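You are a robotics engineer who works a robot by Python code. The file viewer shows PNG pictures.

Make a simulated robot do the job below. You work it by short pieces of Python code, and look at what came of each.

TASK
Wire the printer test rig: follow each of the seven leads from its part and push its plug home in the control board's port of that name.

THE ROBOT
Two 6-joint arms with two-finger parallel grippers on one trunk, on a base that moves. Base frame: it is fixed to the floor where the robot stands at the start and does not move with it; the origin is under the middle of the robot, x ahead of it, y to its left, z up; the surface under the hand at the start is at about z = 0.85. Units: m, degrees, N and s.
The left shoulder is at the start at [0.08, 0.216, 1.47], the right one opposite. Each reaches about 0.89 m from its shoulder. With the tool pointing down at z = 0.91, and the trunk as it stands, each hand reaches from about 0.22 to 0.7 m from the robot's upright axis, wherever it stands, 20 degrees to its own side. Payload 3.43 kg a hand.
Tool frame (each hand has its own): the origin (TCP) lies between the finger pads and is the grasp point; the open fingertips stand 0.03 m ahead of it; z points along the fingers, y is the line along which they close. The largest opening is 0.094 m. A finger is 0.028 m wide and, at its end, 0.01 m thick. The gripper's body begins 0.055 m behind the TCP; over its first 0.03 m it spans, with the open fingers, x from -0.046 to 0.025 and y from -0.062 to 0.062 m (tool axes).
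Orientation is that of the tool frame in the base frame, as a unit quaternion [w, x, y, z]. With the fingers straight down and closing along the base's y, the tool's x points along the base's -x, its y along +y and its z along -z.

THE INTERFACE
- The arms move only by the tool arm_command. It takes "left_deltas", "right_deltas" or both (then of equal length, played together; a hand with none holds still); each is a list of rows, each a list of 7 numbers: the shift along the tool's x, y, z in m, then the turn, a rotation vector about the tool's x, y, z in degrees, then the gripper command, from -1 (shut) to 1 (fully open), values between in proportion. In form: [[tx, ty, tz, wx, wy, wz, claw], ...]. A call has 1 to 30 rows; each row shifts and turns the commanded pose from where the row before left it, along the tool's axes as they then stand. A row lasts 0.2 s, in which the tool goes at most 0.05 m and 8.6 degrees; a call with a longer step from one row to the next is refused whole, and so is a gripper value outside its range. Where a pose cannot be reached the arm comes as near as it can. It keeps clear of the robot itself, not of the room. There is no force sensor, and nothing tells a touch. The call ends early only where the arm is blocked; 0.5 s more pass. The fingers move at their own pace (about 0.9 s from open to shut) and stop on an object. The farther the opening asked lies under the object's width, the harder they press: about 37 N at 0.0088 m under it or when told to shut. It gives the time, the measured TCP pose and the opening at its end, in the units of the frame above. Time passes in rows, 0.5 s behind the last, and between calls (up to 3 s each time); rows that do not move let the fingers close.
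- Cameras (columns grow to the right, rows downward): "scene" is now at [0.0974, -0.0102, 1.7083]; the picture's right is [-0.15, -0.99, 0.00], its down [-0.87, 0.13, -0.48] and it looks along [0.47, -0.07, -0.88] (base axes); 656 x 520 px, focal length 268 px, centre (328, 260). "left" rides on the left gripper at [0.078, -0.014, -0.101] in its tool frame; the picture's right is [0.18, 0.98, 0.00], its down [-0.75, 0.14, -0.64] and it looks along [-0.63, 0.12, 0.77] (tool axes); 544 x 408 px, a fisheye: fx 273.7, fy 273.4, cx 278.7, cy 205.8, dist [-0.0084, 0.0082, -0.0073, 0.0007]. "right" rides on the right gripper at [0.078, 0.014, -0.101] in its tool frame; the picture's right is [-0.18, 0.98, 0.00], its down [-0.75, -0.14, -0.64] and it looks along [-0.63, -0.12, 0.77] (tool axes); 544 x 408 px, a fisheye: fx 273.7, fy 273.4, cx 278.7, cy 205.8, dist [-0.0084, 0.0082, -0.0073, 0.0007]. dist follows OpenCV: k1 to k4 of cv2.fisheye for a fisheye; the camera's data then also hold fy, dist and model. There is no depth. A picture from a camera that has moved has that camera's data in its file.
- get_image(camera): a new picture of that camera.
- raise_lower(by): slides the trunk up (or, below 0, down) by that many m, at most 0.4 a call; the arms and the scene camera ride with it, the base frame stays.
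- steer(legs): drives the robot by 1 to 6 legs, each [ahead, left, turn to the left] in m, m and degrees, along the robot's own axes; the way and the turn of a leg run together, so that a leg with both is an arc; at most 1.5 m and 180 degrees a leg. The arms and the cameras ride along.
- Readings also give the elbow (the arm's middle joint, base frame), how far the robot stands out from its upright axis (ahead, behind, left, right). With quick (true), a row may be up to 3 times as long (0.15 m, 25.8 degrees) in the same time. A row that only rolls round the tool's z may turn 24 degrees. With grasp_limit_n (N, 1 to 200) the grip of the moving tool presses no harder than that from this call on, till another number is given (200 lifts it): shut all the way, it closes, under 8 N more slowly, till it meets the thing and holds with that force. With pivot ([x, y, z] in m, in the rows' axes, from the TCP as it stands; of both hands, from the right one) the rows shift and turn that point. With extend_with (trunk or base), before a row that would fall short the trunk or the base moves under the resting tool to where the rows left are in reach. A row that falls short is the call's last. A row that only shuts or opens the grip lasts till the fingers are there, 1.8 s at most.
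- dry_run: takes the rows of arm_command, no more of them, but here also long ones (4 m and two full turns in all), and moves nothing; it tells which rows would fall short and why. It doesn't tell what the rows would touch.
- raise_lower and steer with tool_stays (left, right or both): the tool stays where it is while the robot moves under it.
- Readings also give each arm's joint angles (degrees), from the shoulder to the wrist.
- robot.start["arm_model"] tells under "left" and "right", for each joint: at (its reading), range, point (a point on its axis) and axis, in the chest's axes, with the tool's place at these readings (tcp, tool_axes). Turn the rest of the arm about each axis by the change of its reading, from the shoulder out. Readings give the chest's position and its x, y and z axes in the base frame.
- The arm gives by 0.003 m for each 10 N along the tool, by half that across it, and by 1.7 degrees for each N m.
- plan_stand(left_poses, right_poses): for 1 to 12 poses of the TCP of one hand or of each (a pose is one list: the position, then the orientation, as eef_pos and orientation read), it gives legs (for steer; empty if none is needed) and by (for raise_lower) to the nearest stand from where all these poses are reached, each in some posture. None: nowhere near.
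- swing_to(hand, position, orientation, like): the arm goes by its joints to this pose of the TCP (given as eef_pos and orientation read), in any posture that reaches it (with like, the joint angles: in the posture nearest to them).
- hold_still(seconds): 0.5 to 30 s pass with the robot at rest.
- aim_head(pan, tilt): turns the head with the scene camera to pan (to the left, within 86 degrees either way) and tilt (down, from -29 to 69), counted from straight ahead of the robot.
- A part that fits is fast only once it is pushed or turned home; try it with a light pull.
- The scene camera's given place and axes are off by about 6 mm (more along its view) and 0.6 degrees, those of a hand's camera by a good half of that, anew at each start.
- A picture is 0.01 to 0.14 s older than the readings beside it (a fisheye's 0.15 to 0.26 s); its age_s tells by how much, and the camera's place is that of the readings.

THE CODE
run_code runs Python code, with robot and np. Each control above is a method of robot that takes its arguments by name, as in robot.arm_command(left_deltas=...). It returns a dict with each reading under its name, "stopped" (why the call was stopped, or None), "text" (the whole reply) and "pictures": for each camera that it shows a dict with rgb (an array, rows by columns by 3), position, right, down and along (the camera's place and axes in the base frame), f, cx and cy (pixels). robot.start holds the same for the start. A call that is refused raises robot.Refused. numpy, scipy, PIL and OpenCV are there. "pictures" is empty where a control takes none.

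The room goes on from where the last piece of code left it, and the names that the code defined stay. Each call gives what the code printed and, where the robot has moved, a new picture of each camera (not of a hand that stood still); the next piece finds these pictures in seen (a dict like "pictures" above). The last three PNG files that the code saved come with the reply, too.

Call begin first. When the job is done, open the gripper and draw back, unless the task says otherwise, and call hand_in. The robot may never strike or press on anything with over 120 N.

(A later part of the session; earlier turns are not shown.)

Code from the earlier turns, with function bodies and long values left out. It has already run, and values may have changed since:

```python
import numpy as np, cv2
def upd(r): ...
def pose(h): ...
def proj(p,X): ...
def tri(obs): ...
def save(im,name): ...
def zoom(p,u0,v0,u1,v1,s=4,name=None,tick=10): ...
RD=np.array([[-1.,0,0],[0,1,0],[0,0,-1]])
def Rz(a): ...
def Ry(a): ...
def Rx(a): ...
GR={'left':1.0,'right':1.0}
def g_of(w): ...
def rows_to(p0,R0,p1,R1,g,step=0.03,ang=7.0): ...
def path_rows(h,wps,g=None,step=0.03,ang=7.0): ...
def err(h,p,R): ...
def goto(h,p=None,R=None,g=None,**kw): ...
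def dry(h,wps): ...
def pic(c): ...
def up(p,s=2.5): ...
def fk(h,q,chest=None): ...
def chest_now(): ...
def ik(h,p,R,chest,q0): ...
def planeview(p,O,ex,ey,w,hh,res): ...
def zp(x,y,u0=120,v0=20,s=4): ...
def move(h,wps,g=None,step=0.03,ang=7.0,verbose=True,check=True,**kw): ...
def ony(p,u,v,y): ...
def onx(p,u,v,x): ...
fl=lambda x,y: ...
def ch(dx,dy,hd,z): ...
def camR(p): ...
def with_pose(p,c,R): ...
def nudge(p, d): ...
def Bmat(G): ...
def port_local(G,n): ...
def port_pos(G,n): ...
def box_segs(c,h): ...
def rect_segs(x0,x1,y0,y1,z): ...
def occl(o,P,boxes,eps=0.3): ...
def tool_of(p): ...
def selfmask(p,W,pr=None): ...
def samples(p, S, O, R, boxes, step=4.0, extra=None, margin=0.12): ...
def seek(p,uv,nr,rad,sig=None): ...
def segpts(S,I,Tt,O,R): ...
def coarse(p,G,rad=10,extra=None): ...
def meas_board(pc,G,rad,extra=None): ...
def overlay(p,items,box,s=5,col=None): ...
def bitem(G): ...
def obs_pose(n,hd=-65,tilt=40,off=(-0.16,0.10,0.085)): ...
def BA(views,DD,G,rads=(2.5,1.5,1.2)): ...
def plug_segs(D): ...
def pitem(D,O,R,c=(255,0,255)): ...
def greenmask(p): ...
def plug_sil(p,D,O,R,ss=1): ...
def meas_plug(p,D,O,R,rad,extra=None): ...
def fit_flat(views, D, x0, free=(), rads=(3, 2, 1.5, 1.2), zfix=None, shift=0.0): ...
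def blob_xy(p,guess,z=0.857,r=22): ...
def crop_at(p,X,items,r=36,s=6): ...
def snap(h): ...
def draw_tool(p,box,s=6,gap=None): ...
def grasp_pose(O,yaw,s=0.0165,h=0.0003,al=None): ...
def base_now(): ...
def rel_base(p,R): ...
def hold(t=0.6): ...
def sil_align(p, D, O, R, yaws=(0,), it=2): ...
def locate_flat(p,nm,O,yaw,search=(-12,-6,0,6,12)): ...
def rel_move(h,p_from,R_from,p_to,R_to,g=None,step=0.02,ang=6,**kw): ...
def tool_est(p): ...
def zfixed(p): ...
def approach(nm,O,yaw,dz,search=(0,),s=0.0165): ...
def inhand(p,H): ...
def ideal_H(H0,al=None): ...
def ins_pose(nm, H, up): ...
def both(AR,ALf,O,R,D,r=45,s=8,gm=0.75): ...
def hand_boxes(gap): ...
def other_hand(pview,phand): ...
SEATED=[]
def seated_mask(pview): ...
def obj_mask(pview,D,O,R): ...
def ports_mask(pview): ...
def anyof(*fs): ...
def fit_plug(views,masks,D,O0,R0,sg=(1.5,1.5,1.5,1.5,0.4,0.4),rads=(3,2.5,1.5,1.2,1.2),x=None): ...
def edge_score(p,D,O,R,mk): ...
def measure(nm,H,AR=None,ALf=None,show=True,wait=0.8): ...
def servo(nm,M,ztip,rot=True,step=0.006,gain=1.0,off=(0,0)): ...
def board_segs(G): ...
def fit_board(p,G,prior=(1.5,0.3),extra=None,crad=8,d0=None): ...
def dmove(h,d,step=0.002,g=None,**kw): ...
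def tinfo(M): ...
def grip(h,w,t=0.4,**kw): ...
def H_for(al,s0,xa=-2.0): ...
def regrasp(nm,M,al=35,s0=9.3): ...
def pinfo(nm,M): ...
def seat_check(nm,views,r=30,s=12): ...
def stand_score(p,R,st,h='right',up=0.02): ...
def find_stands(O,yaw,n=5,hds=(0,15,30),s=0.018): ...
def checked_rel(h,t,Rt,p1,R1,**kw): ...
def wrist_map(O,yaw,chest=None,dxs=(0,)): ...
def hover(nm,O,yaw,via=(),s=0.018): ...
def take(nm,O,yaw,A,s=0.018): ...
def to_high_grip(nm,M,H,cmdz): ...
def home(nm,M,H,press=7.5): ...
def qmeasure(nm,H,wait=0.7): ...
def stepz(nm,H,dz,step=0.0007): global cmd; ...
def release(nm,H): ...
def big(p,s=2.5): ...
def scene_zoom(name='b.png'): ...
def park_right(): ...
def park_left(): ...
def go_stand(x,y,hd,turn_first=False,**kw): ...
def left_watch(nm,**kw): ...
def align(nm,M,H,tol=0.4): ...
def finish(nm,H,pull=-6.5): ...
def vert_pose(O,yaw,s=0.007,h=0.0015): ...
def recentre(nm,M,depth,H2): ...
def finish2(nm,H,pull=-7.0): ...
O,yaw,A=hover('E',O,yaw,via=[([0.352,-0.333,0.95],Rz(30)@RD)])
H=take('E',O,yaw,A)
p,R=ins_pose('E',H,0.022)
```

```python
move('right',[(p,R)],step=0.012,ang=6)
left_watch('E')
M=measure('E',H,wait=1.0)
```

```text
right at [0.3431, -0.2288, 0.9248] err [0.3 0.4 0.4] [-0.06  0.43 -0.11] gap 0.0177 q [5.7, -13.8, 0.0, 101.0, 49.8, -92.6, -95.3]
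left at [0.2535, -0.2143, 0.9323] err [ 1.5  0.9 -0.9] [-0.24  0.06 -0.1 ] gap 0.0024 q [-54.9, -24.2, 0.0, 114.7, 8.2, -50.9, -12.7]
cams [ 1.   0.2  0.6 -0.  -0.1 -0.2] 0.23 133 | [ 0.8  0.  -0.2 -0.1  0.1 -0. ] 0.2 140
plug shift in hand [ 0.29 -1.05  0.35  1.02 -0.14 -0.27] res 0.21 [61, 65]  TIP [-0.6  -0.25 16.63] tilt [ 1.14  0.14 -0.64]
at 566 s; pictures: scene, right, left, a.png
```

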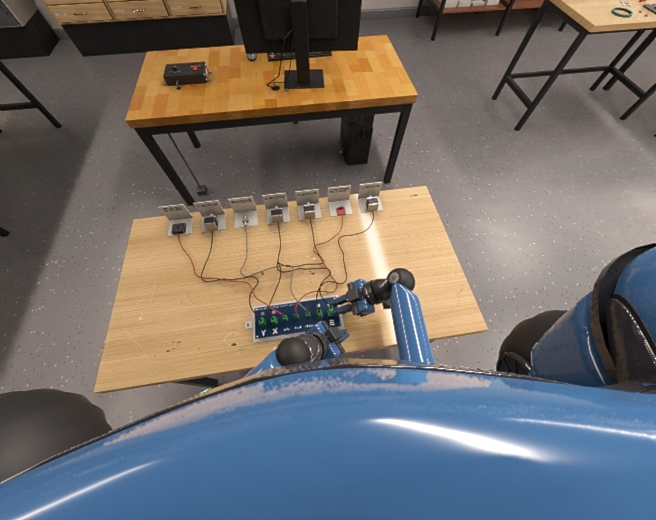

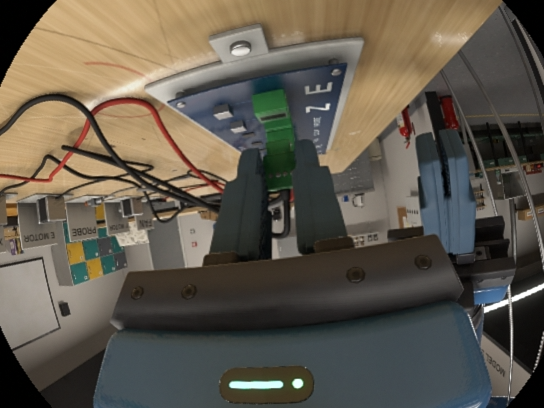

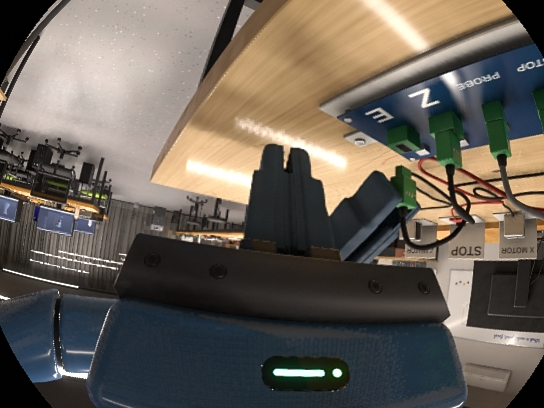

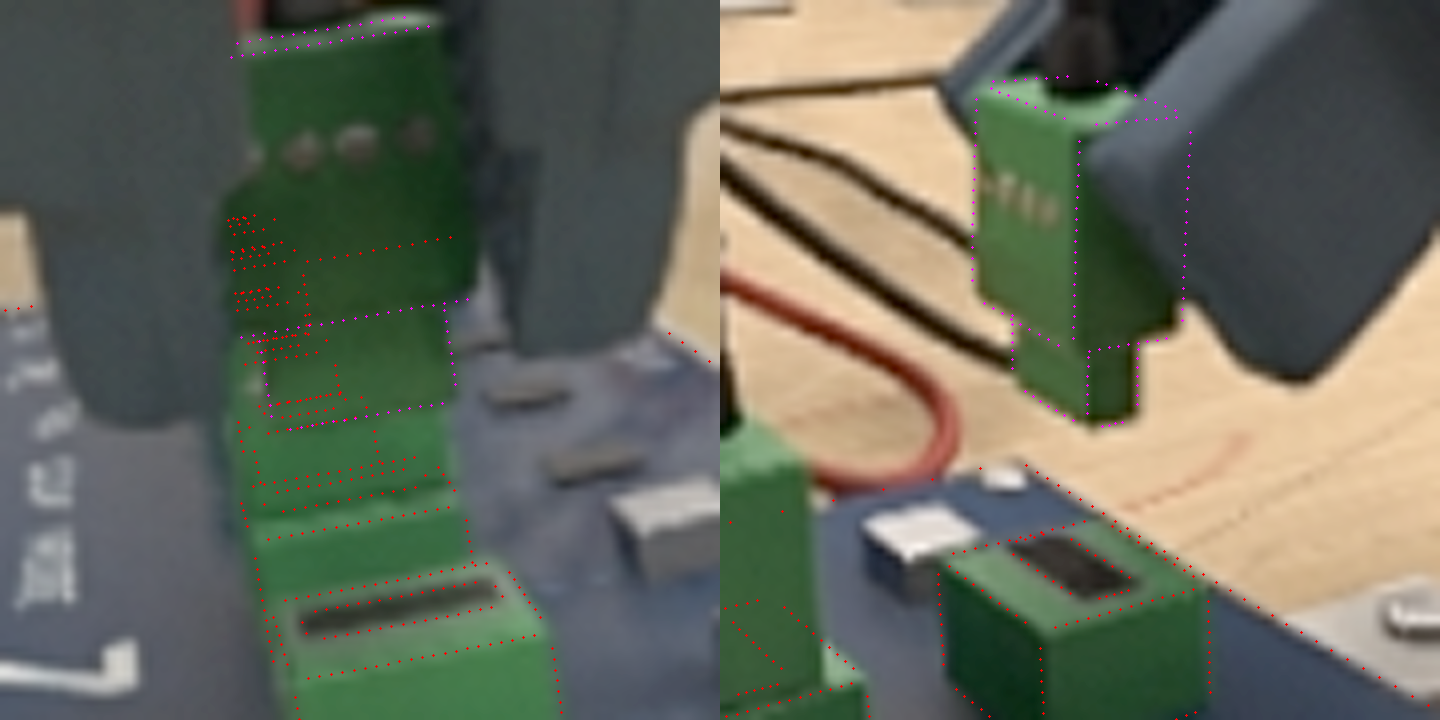

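```python
M,H=align('E',M,H)
print(M['tip'])
```

```text
cams [-0.2  0.4  2.  -0.  -0.  -0. ] 0.17 93 | [ 1.1  0.  -0.2 -0.1  0.  -0. ] 0.21 120
plug shift in hand [-0.12 -0.64 -0.07 -0.66 -0.36 -0.04] res 0.18 [51, 59]  TIP [-0.2  -0.64  2.48] tilt [-0.53  0.08 -0.43]
cams [ 0.4 -0.2  0.3 -0.  -0.  -0. ] 0.16 95 | [ 1.   0.1 -0.2 -0.1  0.  -0. ] 0.2 117
plug shift in hand [-0.09 -0.39  0.02  0.05 -0.06 -0.07] res 0.18 [61, 60]  TIP [-0.2  -0.49  1.99] tilt [ 0.15  0.35 -0.43]
cams [ 0.3 -0.2  0.4 -0.  -0.  -0. ] 0.17 92 | [ 1.1  0.  -0.3 -0.1  0.  -0. ] 0.2 117
plug shift in hand [-0.1  -0.48  0.03  0.   -0.09 -0.  ] res 0.19 [62, 61]  TIP [-0.23 -0.49  1.98] tilt [ 0.11  0.33 -0.37]
cams [ 0.3 -0.2  0.4 -0.  -0.1  0. ] 0.18 94 | [ 1.1  0.  -0.2 -0.1  0.  -0. ] 0.2 117
plug shift in hand [-0.11 -0.46  0.03  0.06 -0.1  -0.05] res 0.16 [63, 60]  TIP [-0.24 -0.43  1.98] tilt [ 0.18  0.33 -0.43]
cams [ 1.1 -0.5  0.6 -0.   0.  -0.1] 0.16 96 | [ 1.   0.  -0.2 -0.1  0.  -0. ] 0.2 118
plug shift in hand [-0.1  -0.42  0.12  0.46 -0.28 -0.03] res 0.18 [62, 62]  TIP [-0.01  0.54  1.81] tilt [ 0.57  0.14 -0.41]
[-0.00821509  0.54204834  1.80890666]
at 572 s; pictures: scene, right, a.png
```

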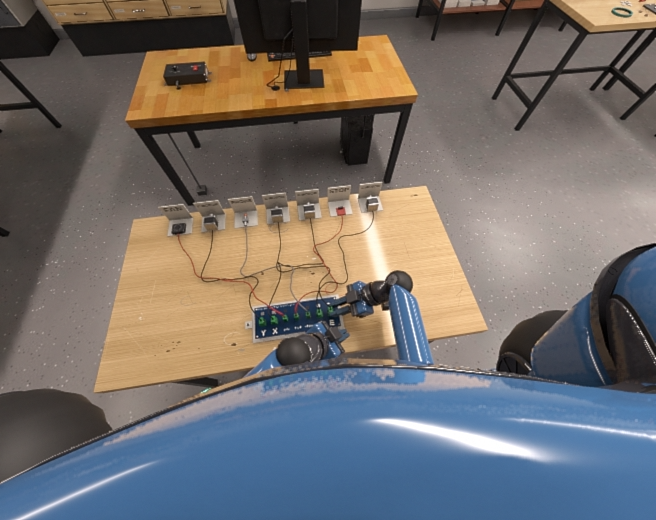

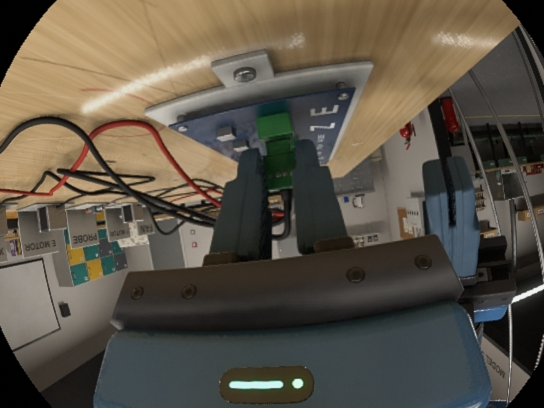

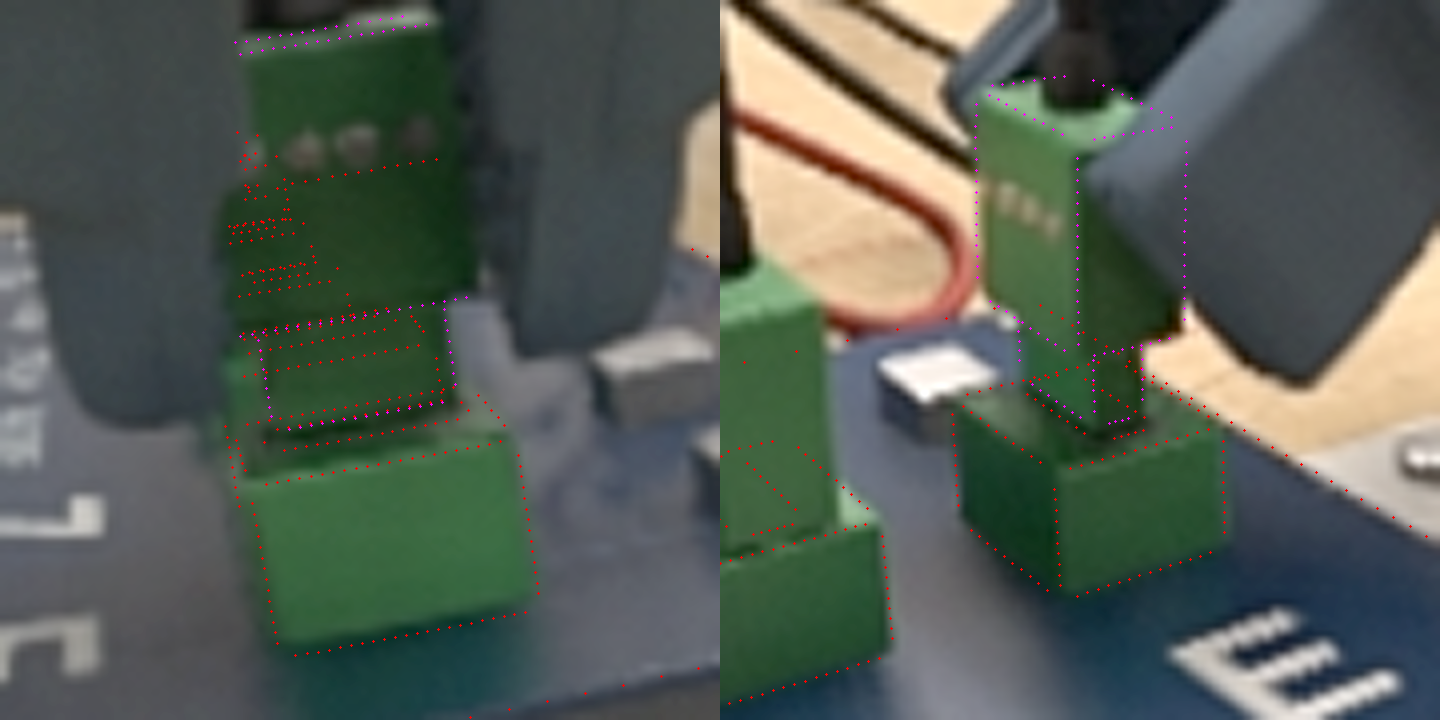

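```python
M,H=align('E',M,H)
print(M['tip'])
```

```text
cams [ 2.6  0.3  1.6  0.  -0.   0. ] 0.18 95 | [ 1.   0.  -0.2 -0.1  0.  -0. ] 0.21 117
plug shift in hand [-0.01 -0.16 -0.1   0.28 -0.19 -0.03] res 0.18 [64, 59]  TIP [0.04 0.48 2.37] tilt [ 0.41  0.21 -0.42]
cams [ 1.2 -0.4  0.9 -0.  -0.1 -0. ] 0.19 103 | [ 1.   0.1 -0.2 -0.1  0.  -0. ] 0.19 120
plug shift in hand [-0.1  -0.27  0.    0.62 -0.39 -0.02] res 0.18 [62, 60]  TIP [-0.04 -0.4   2.14] tilt [ 0.76  0.03 -0.41]
cams [ 1.2 -0.3  0.8  0.  -0.1 -0.1] 0.2 103 | [ 1.1  0.  -0.2 -0.1  0.  -0. ] 0.2 120
plug shift in hand [-0.06 -0.1  -0.01  0.6  -0.4  -0.06] res 0.19 [62, 61]  TIP [-0.07 -0.37  2.14] tilt [ 0.73  0.01 -0.44]
[-0.07028739 -0.3703419   2.13507931]
at 576 s; pictures: scene, a.png
```

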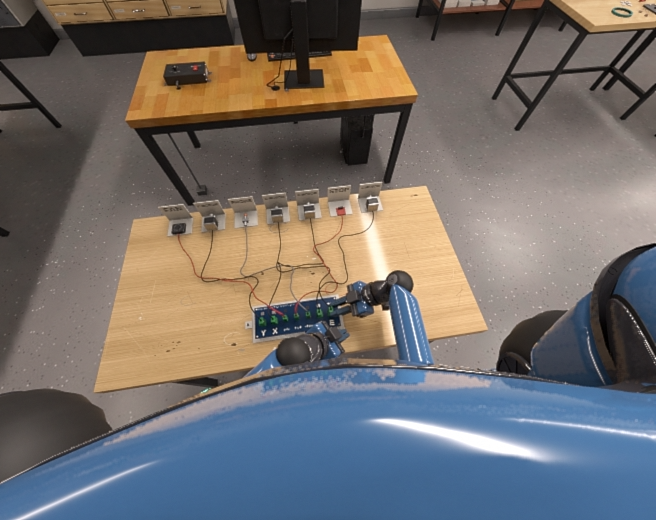

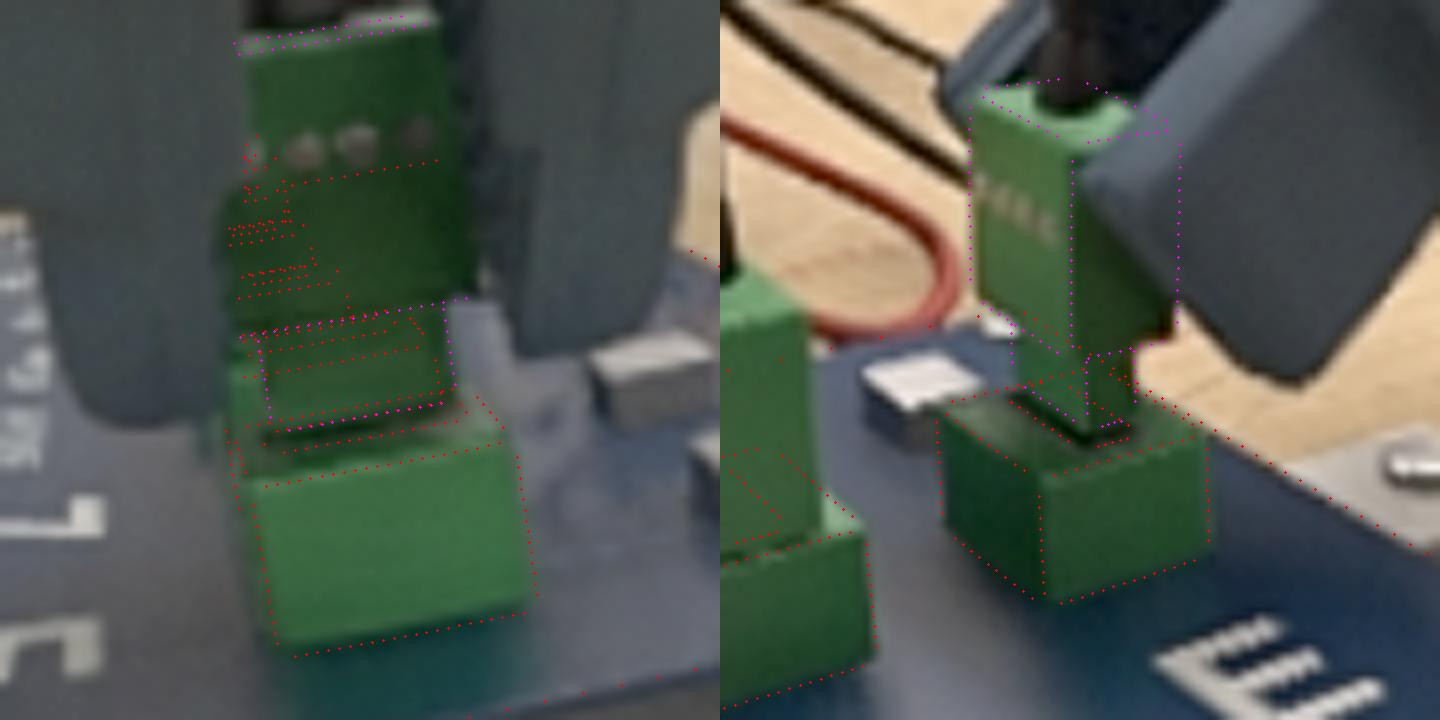

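```python
cmd=M['tip'][2]
M=stepz('E',H,-(cmd+5.0),0.002); cmd=-5.0
print(M['tip'])
```

```text
cmd -5.0 tip -2.81 defl -2.19 toolz 906.98 tilt 0.63 [ 0.11 -0.06]
[ 0.11095175 -0.05892949 -2.81011688]
at 578 s; pictures: scene, right
```

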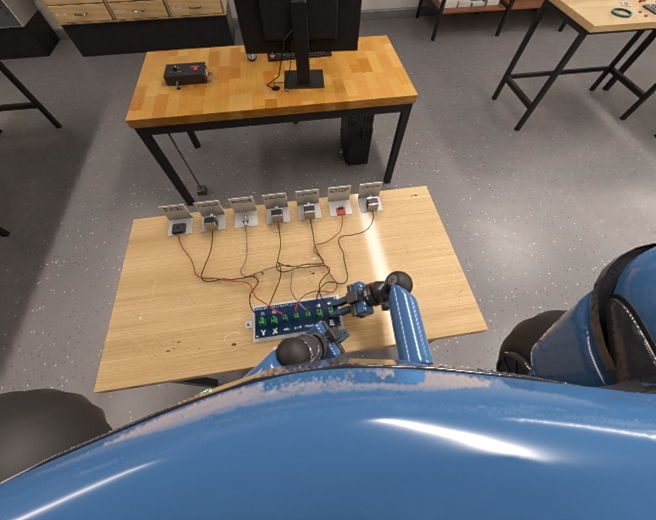

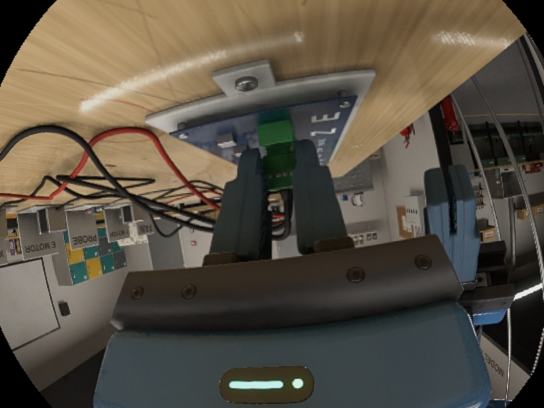

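```python
M=stepz('E',H,-2.5,0.0012); cmd=-7.5
print(M['tip'])
import inspect
```

```text
cmd -7.5 tip -2.56 defl -4.94 toolz 906.33 tilt 0.74 [ 0.07 -0.44]
[ 0.07312858 -0.43564492 -2.5609114 ]
at 579 s; pictures: scene
```

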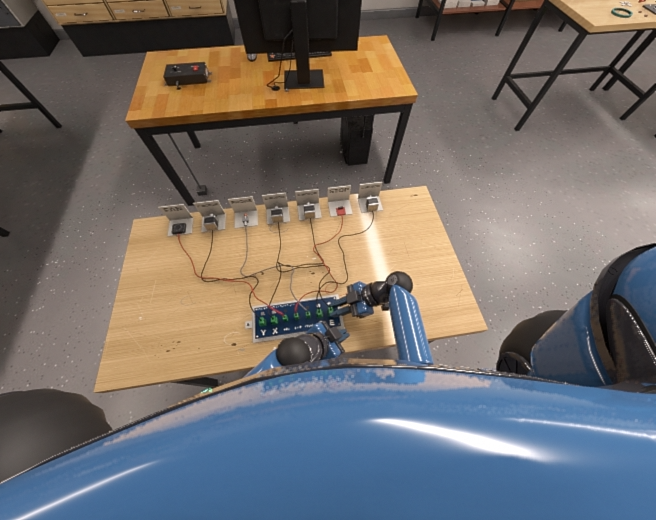

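```python
M=measure('E',H,wait=0.5)
print(pinfo('E',M))
```

```text
cams [ 1.1  0.7  2.  -0.   0.  -0.1] 0.15 83 | [-0.1 -0.3 -1.6 -0.  -0.   0. ] 0.23 111
plug shift in hand [-0.16 -0.63  0.51 -2.98 -1.89 -0.07] res 0.23 [36, 50]  TIP [ 0.14 -0.39 -2.61] tilt [-2.22 -1.57 -0.32]
   tool z 906.3 tool tilt [ 0.75  0.33 -0.26] port edge at tool z 32.1
None
at 579 s; pictures: scene, a.png
```

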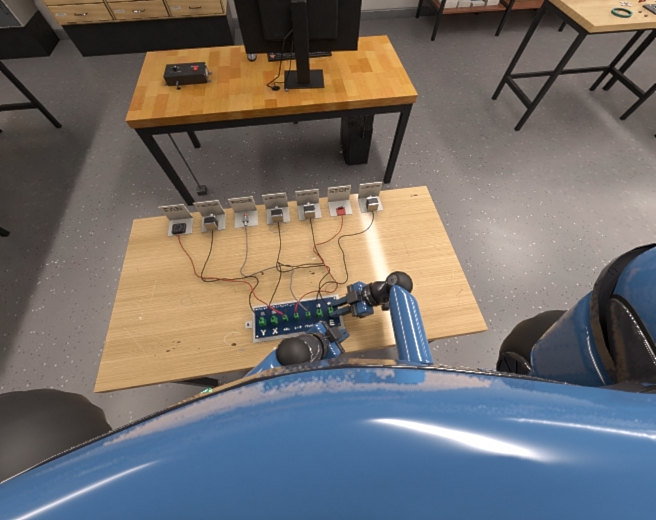

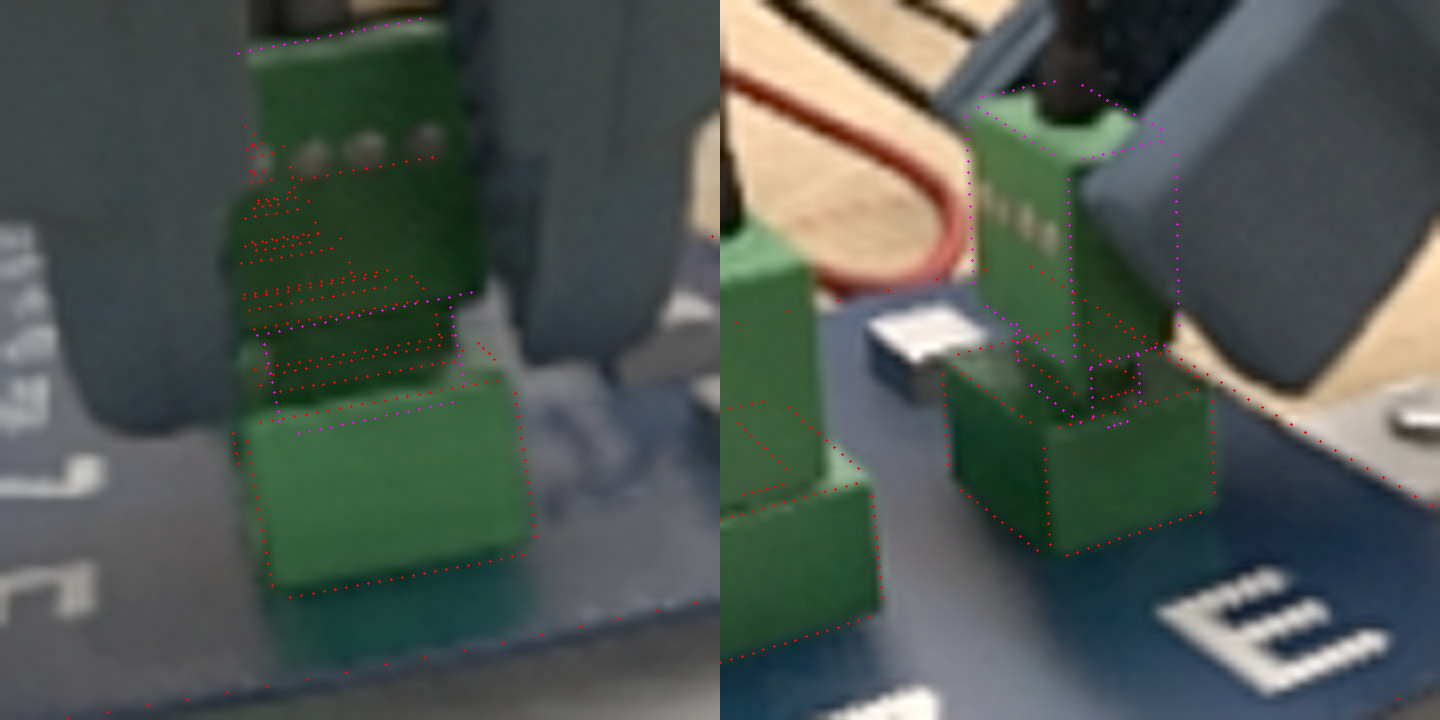

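```python
M=stepz('E',H,-1.3,0.0007); cmd=-8.8
M=measure('E',H,wait=0.5)
pinfo('E',M)
```

```text
cmd -8.8 tip -4.99 defl -3.81 toolz 903.87 tilt 0.62 [-1.09  0.07]
cams [ 0.9 -0.1  1.   0.1 -0.  -0.2] 0.16 80 | [-0.2 -0.2 -1.5 -0.   0.  -0. ] 0.19 109
plug shift in hand [-0.91 -0.28  0.66 -2.54 -0.44 -0.2 ] res 0.15 [30, 41]  TIP [-0.92 -0.05 -4.96] tilt [-1.92 -0.13 -0.47]
   tool z 903.9 tool tilt [ 0.62  0.32 -0.27] port edge at tool z 30.5
at 581 s; pictures: scene, a.png
```

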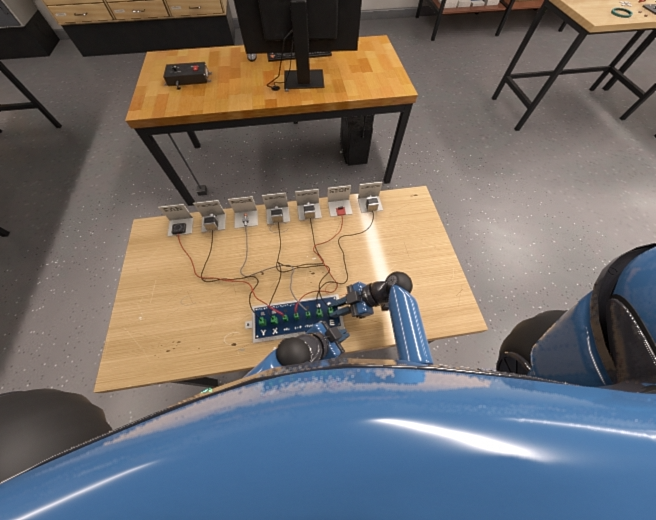

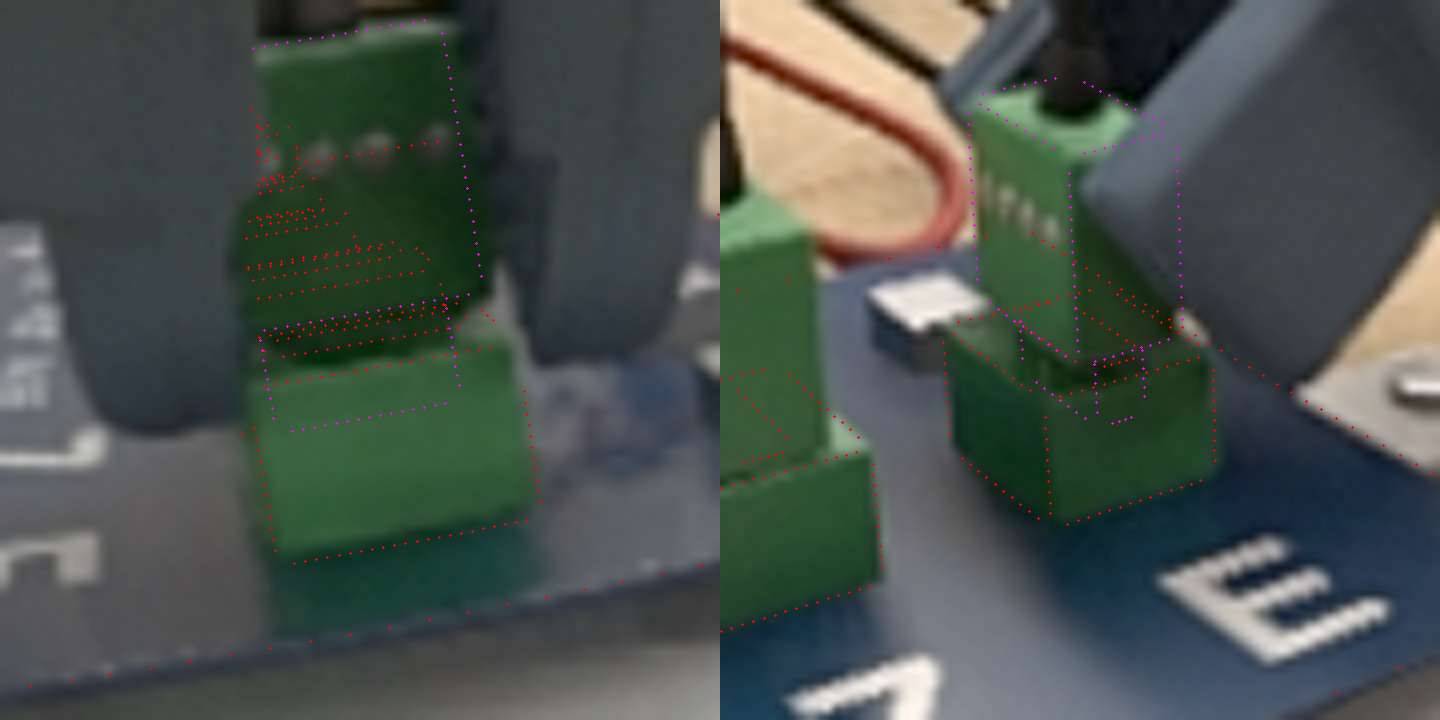

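```python
M,H=to_high_grip('E',M,H,cmd)
print(M['tip'])
```

```text
gap 0.0234
cams [ 1.4 -0.   1.4  0.1  0.1 -0.1] 0.16 82 | [ 0.   0.3 -0.8 -0.   0.   0.1] 0.18 112
plug shift in hand [-0.03 -0.73 -0.47 -3.78  0.43 -0.03] res 0.31 [62, 51]  TIP [-0.05 -0.99 -5.21] tilt [-3.77  0.88 -0.37]
cams [ 0.4 -0.9  0.6  0.   0.3 -0. ] 0.23 95 | [ 0.1  0.3 -1.   0.  -0.   0.1] 0.2 112
plug shift in hand [ 0.17  0.27  0.18 -2.    0.18  0.02] res 0.23 [74, 46]  TIP [ 0.55 -0.48 -5.42] tilt [-1.67  0.25  0.3 ]
[ 3.01059837 -0.17000621 38.1295535 ] [ 3.33426086  0.         38.11811401]
[ 0.54929274 -0.48148534 -5.42191339]
at 586 s; pictures: scene, right, a.png
```

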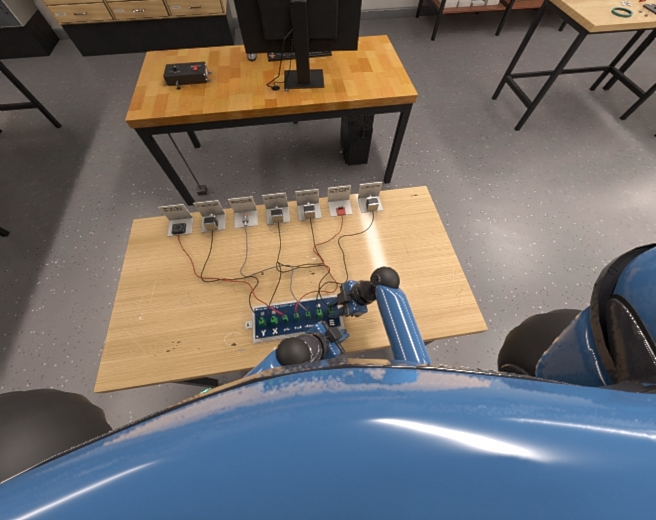

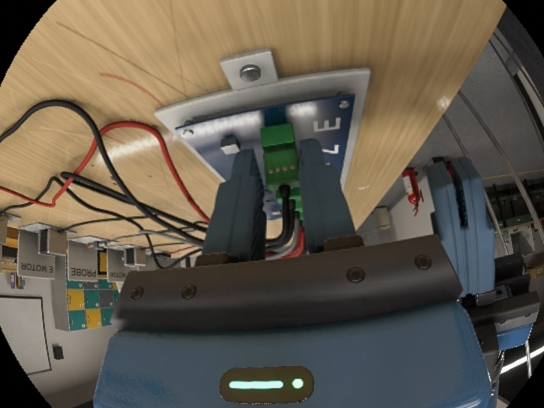

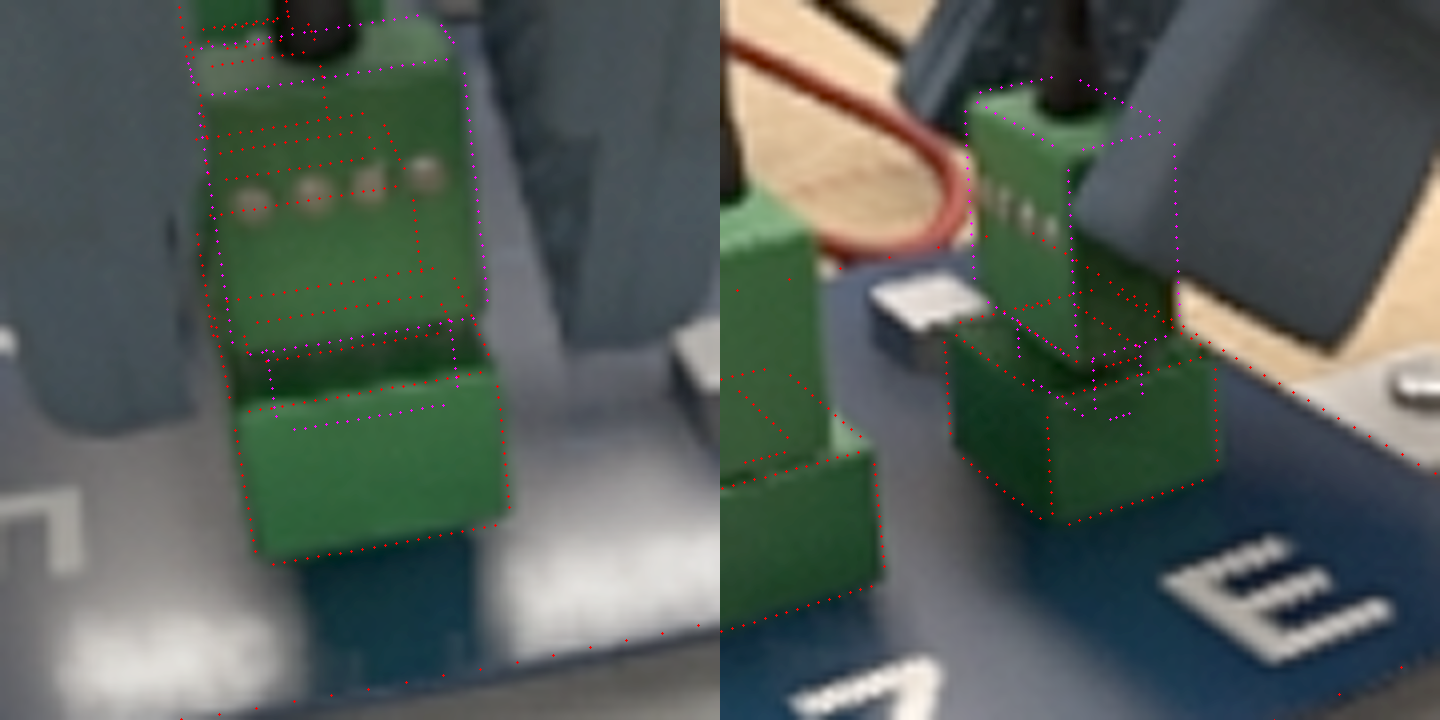

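```python
import dis
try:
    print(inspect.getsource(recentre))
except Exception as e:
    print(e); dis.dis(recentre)
print(H, H_for(35,9.3))
```

```text
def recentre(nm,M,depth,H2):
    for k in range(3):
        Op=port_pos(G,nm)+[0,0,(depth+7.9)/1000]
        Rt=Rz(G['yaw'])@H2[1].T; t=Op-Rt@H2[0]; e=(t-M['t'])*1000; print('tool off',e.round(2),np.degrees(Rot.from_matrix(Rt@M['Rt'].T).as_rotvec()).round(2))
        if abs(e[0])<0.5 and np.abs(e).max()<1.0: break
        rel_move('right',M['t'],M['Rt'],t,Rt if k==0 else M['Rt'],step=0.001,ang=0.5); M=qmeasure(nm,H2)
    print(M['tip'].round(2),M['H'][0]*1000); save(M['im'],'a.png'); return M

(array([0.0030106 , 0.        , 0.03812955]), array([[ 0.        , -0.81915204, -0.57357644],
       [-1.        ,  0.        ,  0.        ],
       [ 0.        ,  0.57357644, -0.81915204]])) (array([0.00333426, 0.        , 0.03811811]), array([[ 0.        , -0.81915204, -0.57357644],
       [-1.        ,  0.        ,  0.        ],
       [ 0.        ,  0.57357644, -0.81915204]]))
at 586 s; pictures: none, as the robot has not moved
```

```python
H=H_for(35,9.3); M=recentre('E',M,-5.4,H)
H=ideal_H(M['H'],35); print(H[0]*1000)
grip('right',None)
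M=qmeasure('E',H); cmd=M['tip'][2]; print(M['tip']); pinfo('E',M)
M=stepz('E',H,-10-cmd,0.0012); cmd=-10
M=stepz('E',H,-3,0.0012); cmd=-13
save(M['im'],'a.png')
```

```text
tool off [-0.55  0.71  0.31] [-0.32 -0.06 -0.29]
tool off [-0.34 -0.19  0.57] [0.1  0.31 0.12]
[ 0.57 -0.49 -5.43] [ 3.32378366 -0.03195159 37.42483662]
[ 3.32378366  0.         37.42483662]
[-1.14696589  0.36590083 -5.4388223 ]
   tool z 911.4 tool tilt [-0.02 -0.35 -0.22] port edge at tool z 34.9
cmd -10.0 tip -6.84 defl -3.16 toolz 909.86 tilt 0.33 [-0.95  0.57]
cmd -13.0 tip -6.95 defl -6.05 toolz 909.69 tilt 0.71 [-0.55  0.33]
at 593 s; pictures: scene, right, a.png
```

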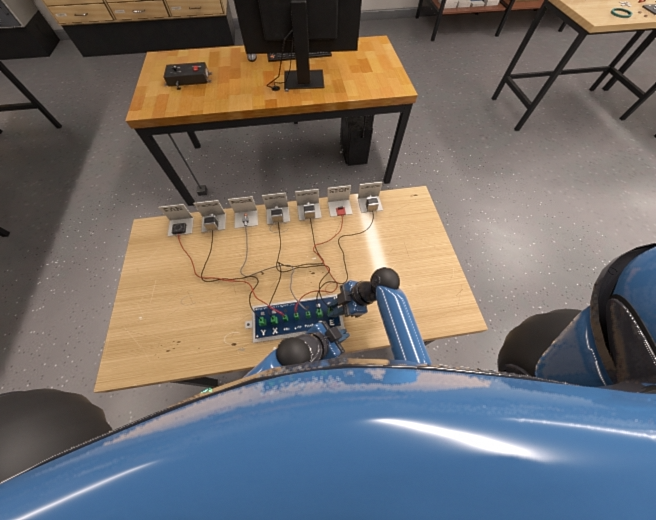

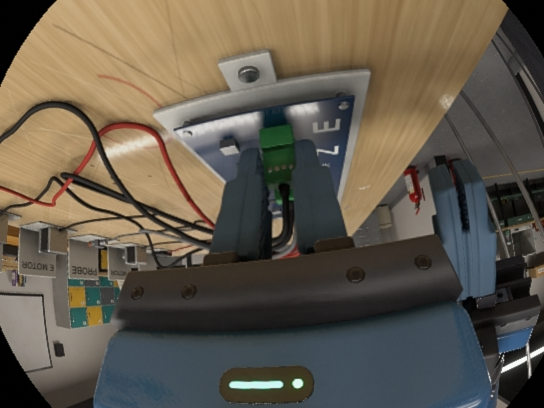

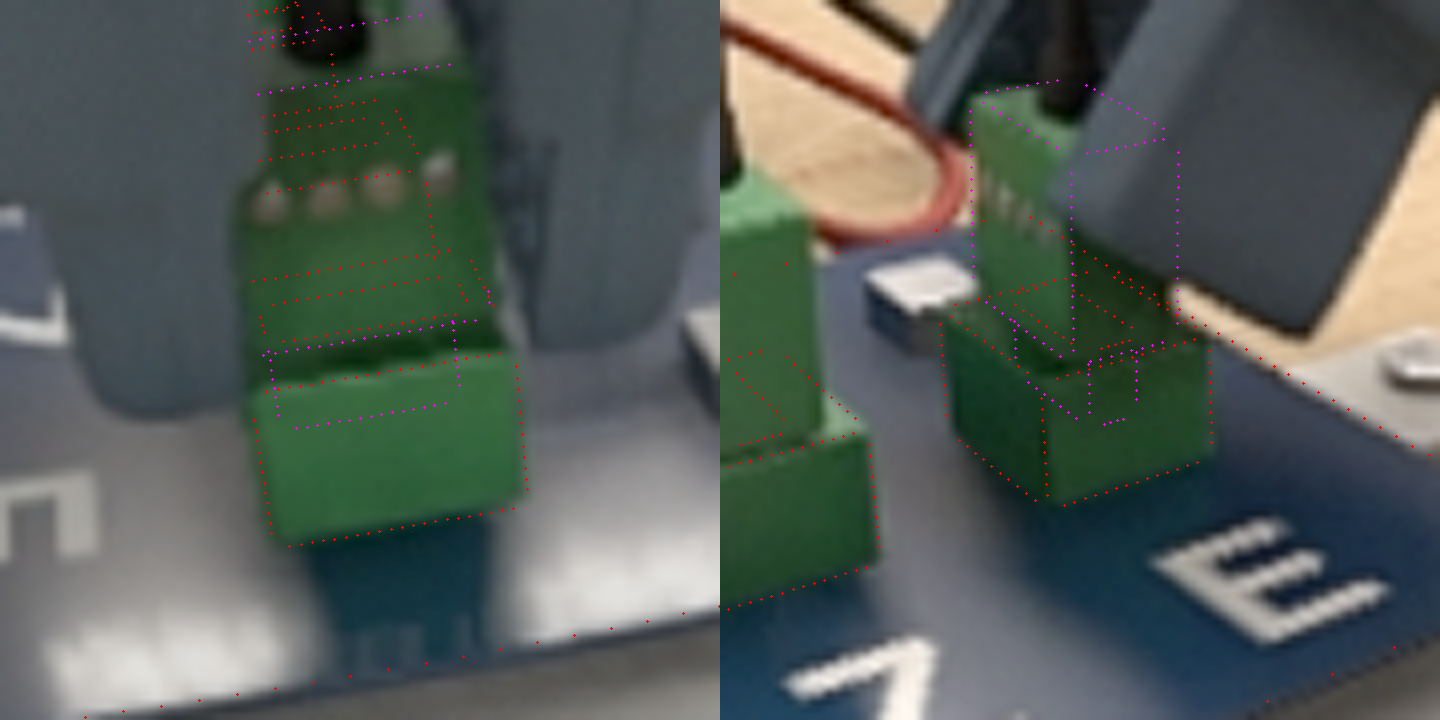

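```python
M=stepz('E',H,-3,0.0012); cmd=-16
```

```text
cmd -16.0 tip -7.14 defl -8.86 toolz 909.52 tilt 0.89 [-1.12  0.64]
at 594 s; pictures: scene
```

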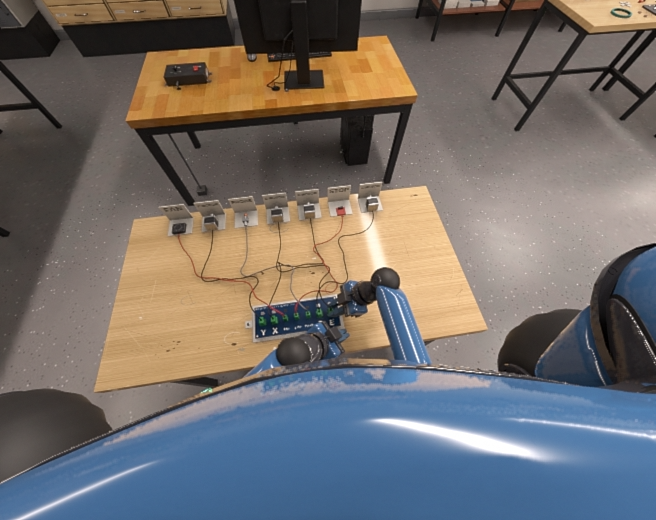

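```python
print(cmd)
finish2('E',H)
```

```text
-16
cmd -9.5 tip -7.03 defl -2.47 toolz 909.68 tilt 0.28 [-1.02  0.67]
cmd -7.0 tip -7.14 defl 0.14 toolz 909.86 tilt -0.09 [-1.29  0.57]
cmd -14.0 tip -7.11 defl -6.89 toolz 909.60 tilt 0.60 [-1.33  0.81]
tool z [909.68 909.86 909.6 ]
gap 0.0261
after opening tip [ 0.54 -0.17 -6.91] tool z 907.7
E shoulder over port [0.27 0.16 0.5 ] tilt [ 0.6  1.  -1.4] res 0.29 [57, 64]
at 606 s; pictures: scene, right, a.png
```

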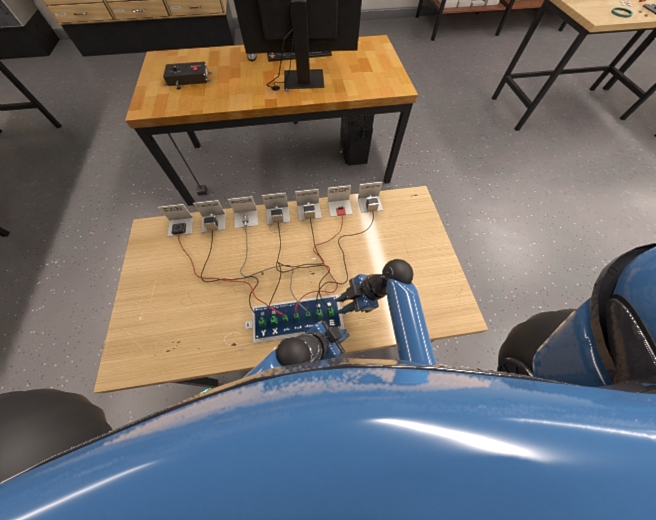

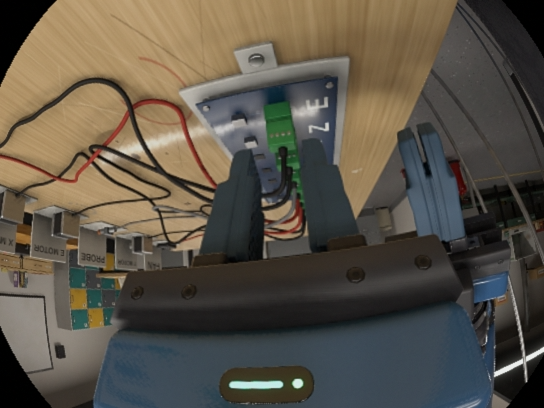

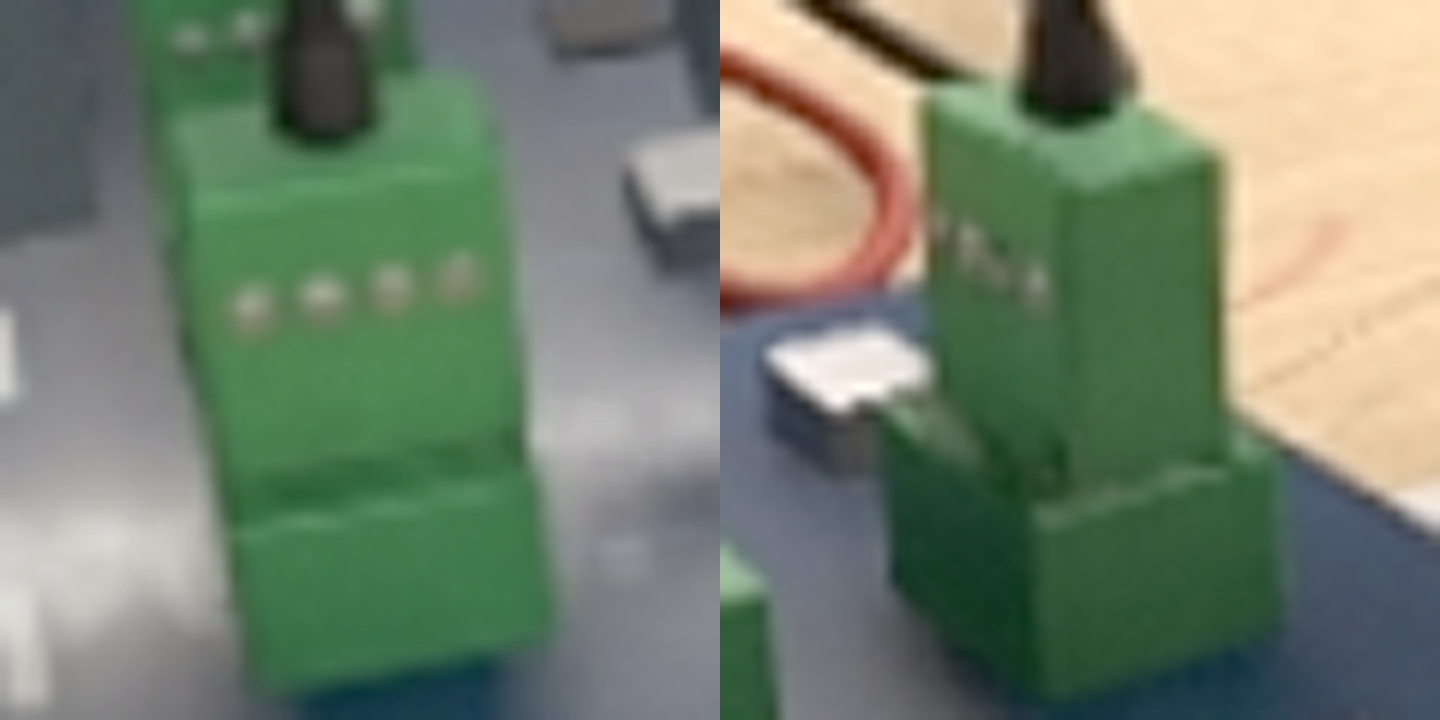

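```python
upd(robot.arm_command(right_deltas=[[0,0,-0.02,0,0,0,GR['right']]]*5))
print(pose('right'))
print(SEATED)
AL=snap('left'); save(big(AL),'b.png')
```

```text
(array([ 0.3442, -0.3041,  1.0268]), array([[-0.00245324, -0.99993499,  0.01113508],
       [-0.8227258 ,  0.00834781,  0.56837713],
       [-0.56843314, -0.00776675, -0.8226928 ]]))
['Y', 'X', 'FAN', 'STOP', 'PROBE', 'Z', 'E']
at 608 s; pictures: scene, right, b.png
```

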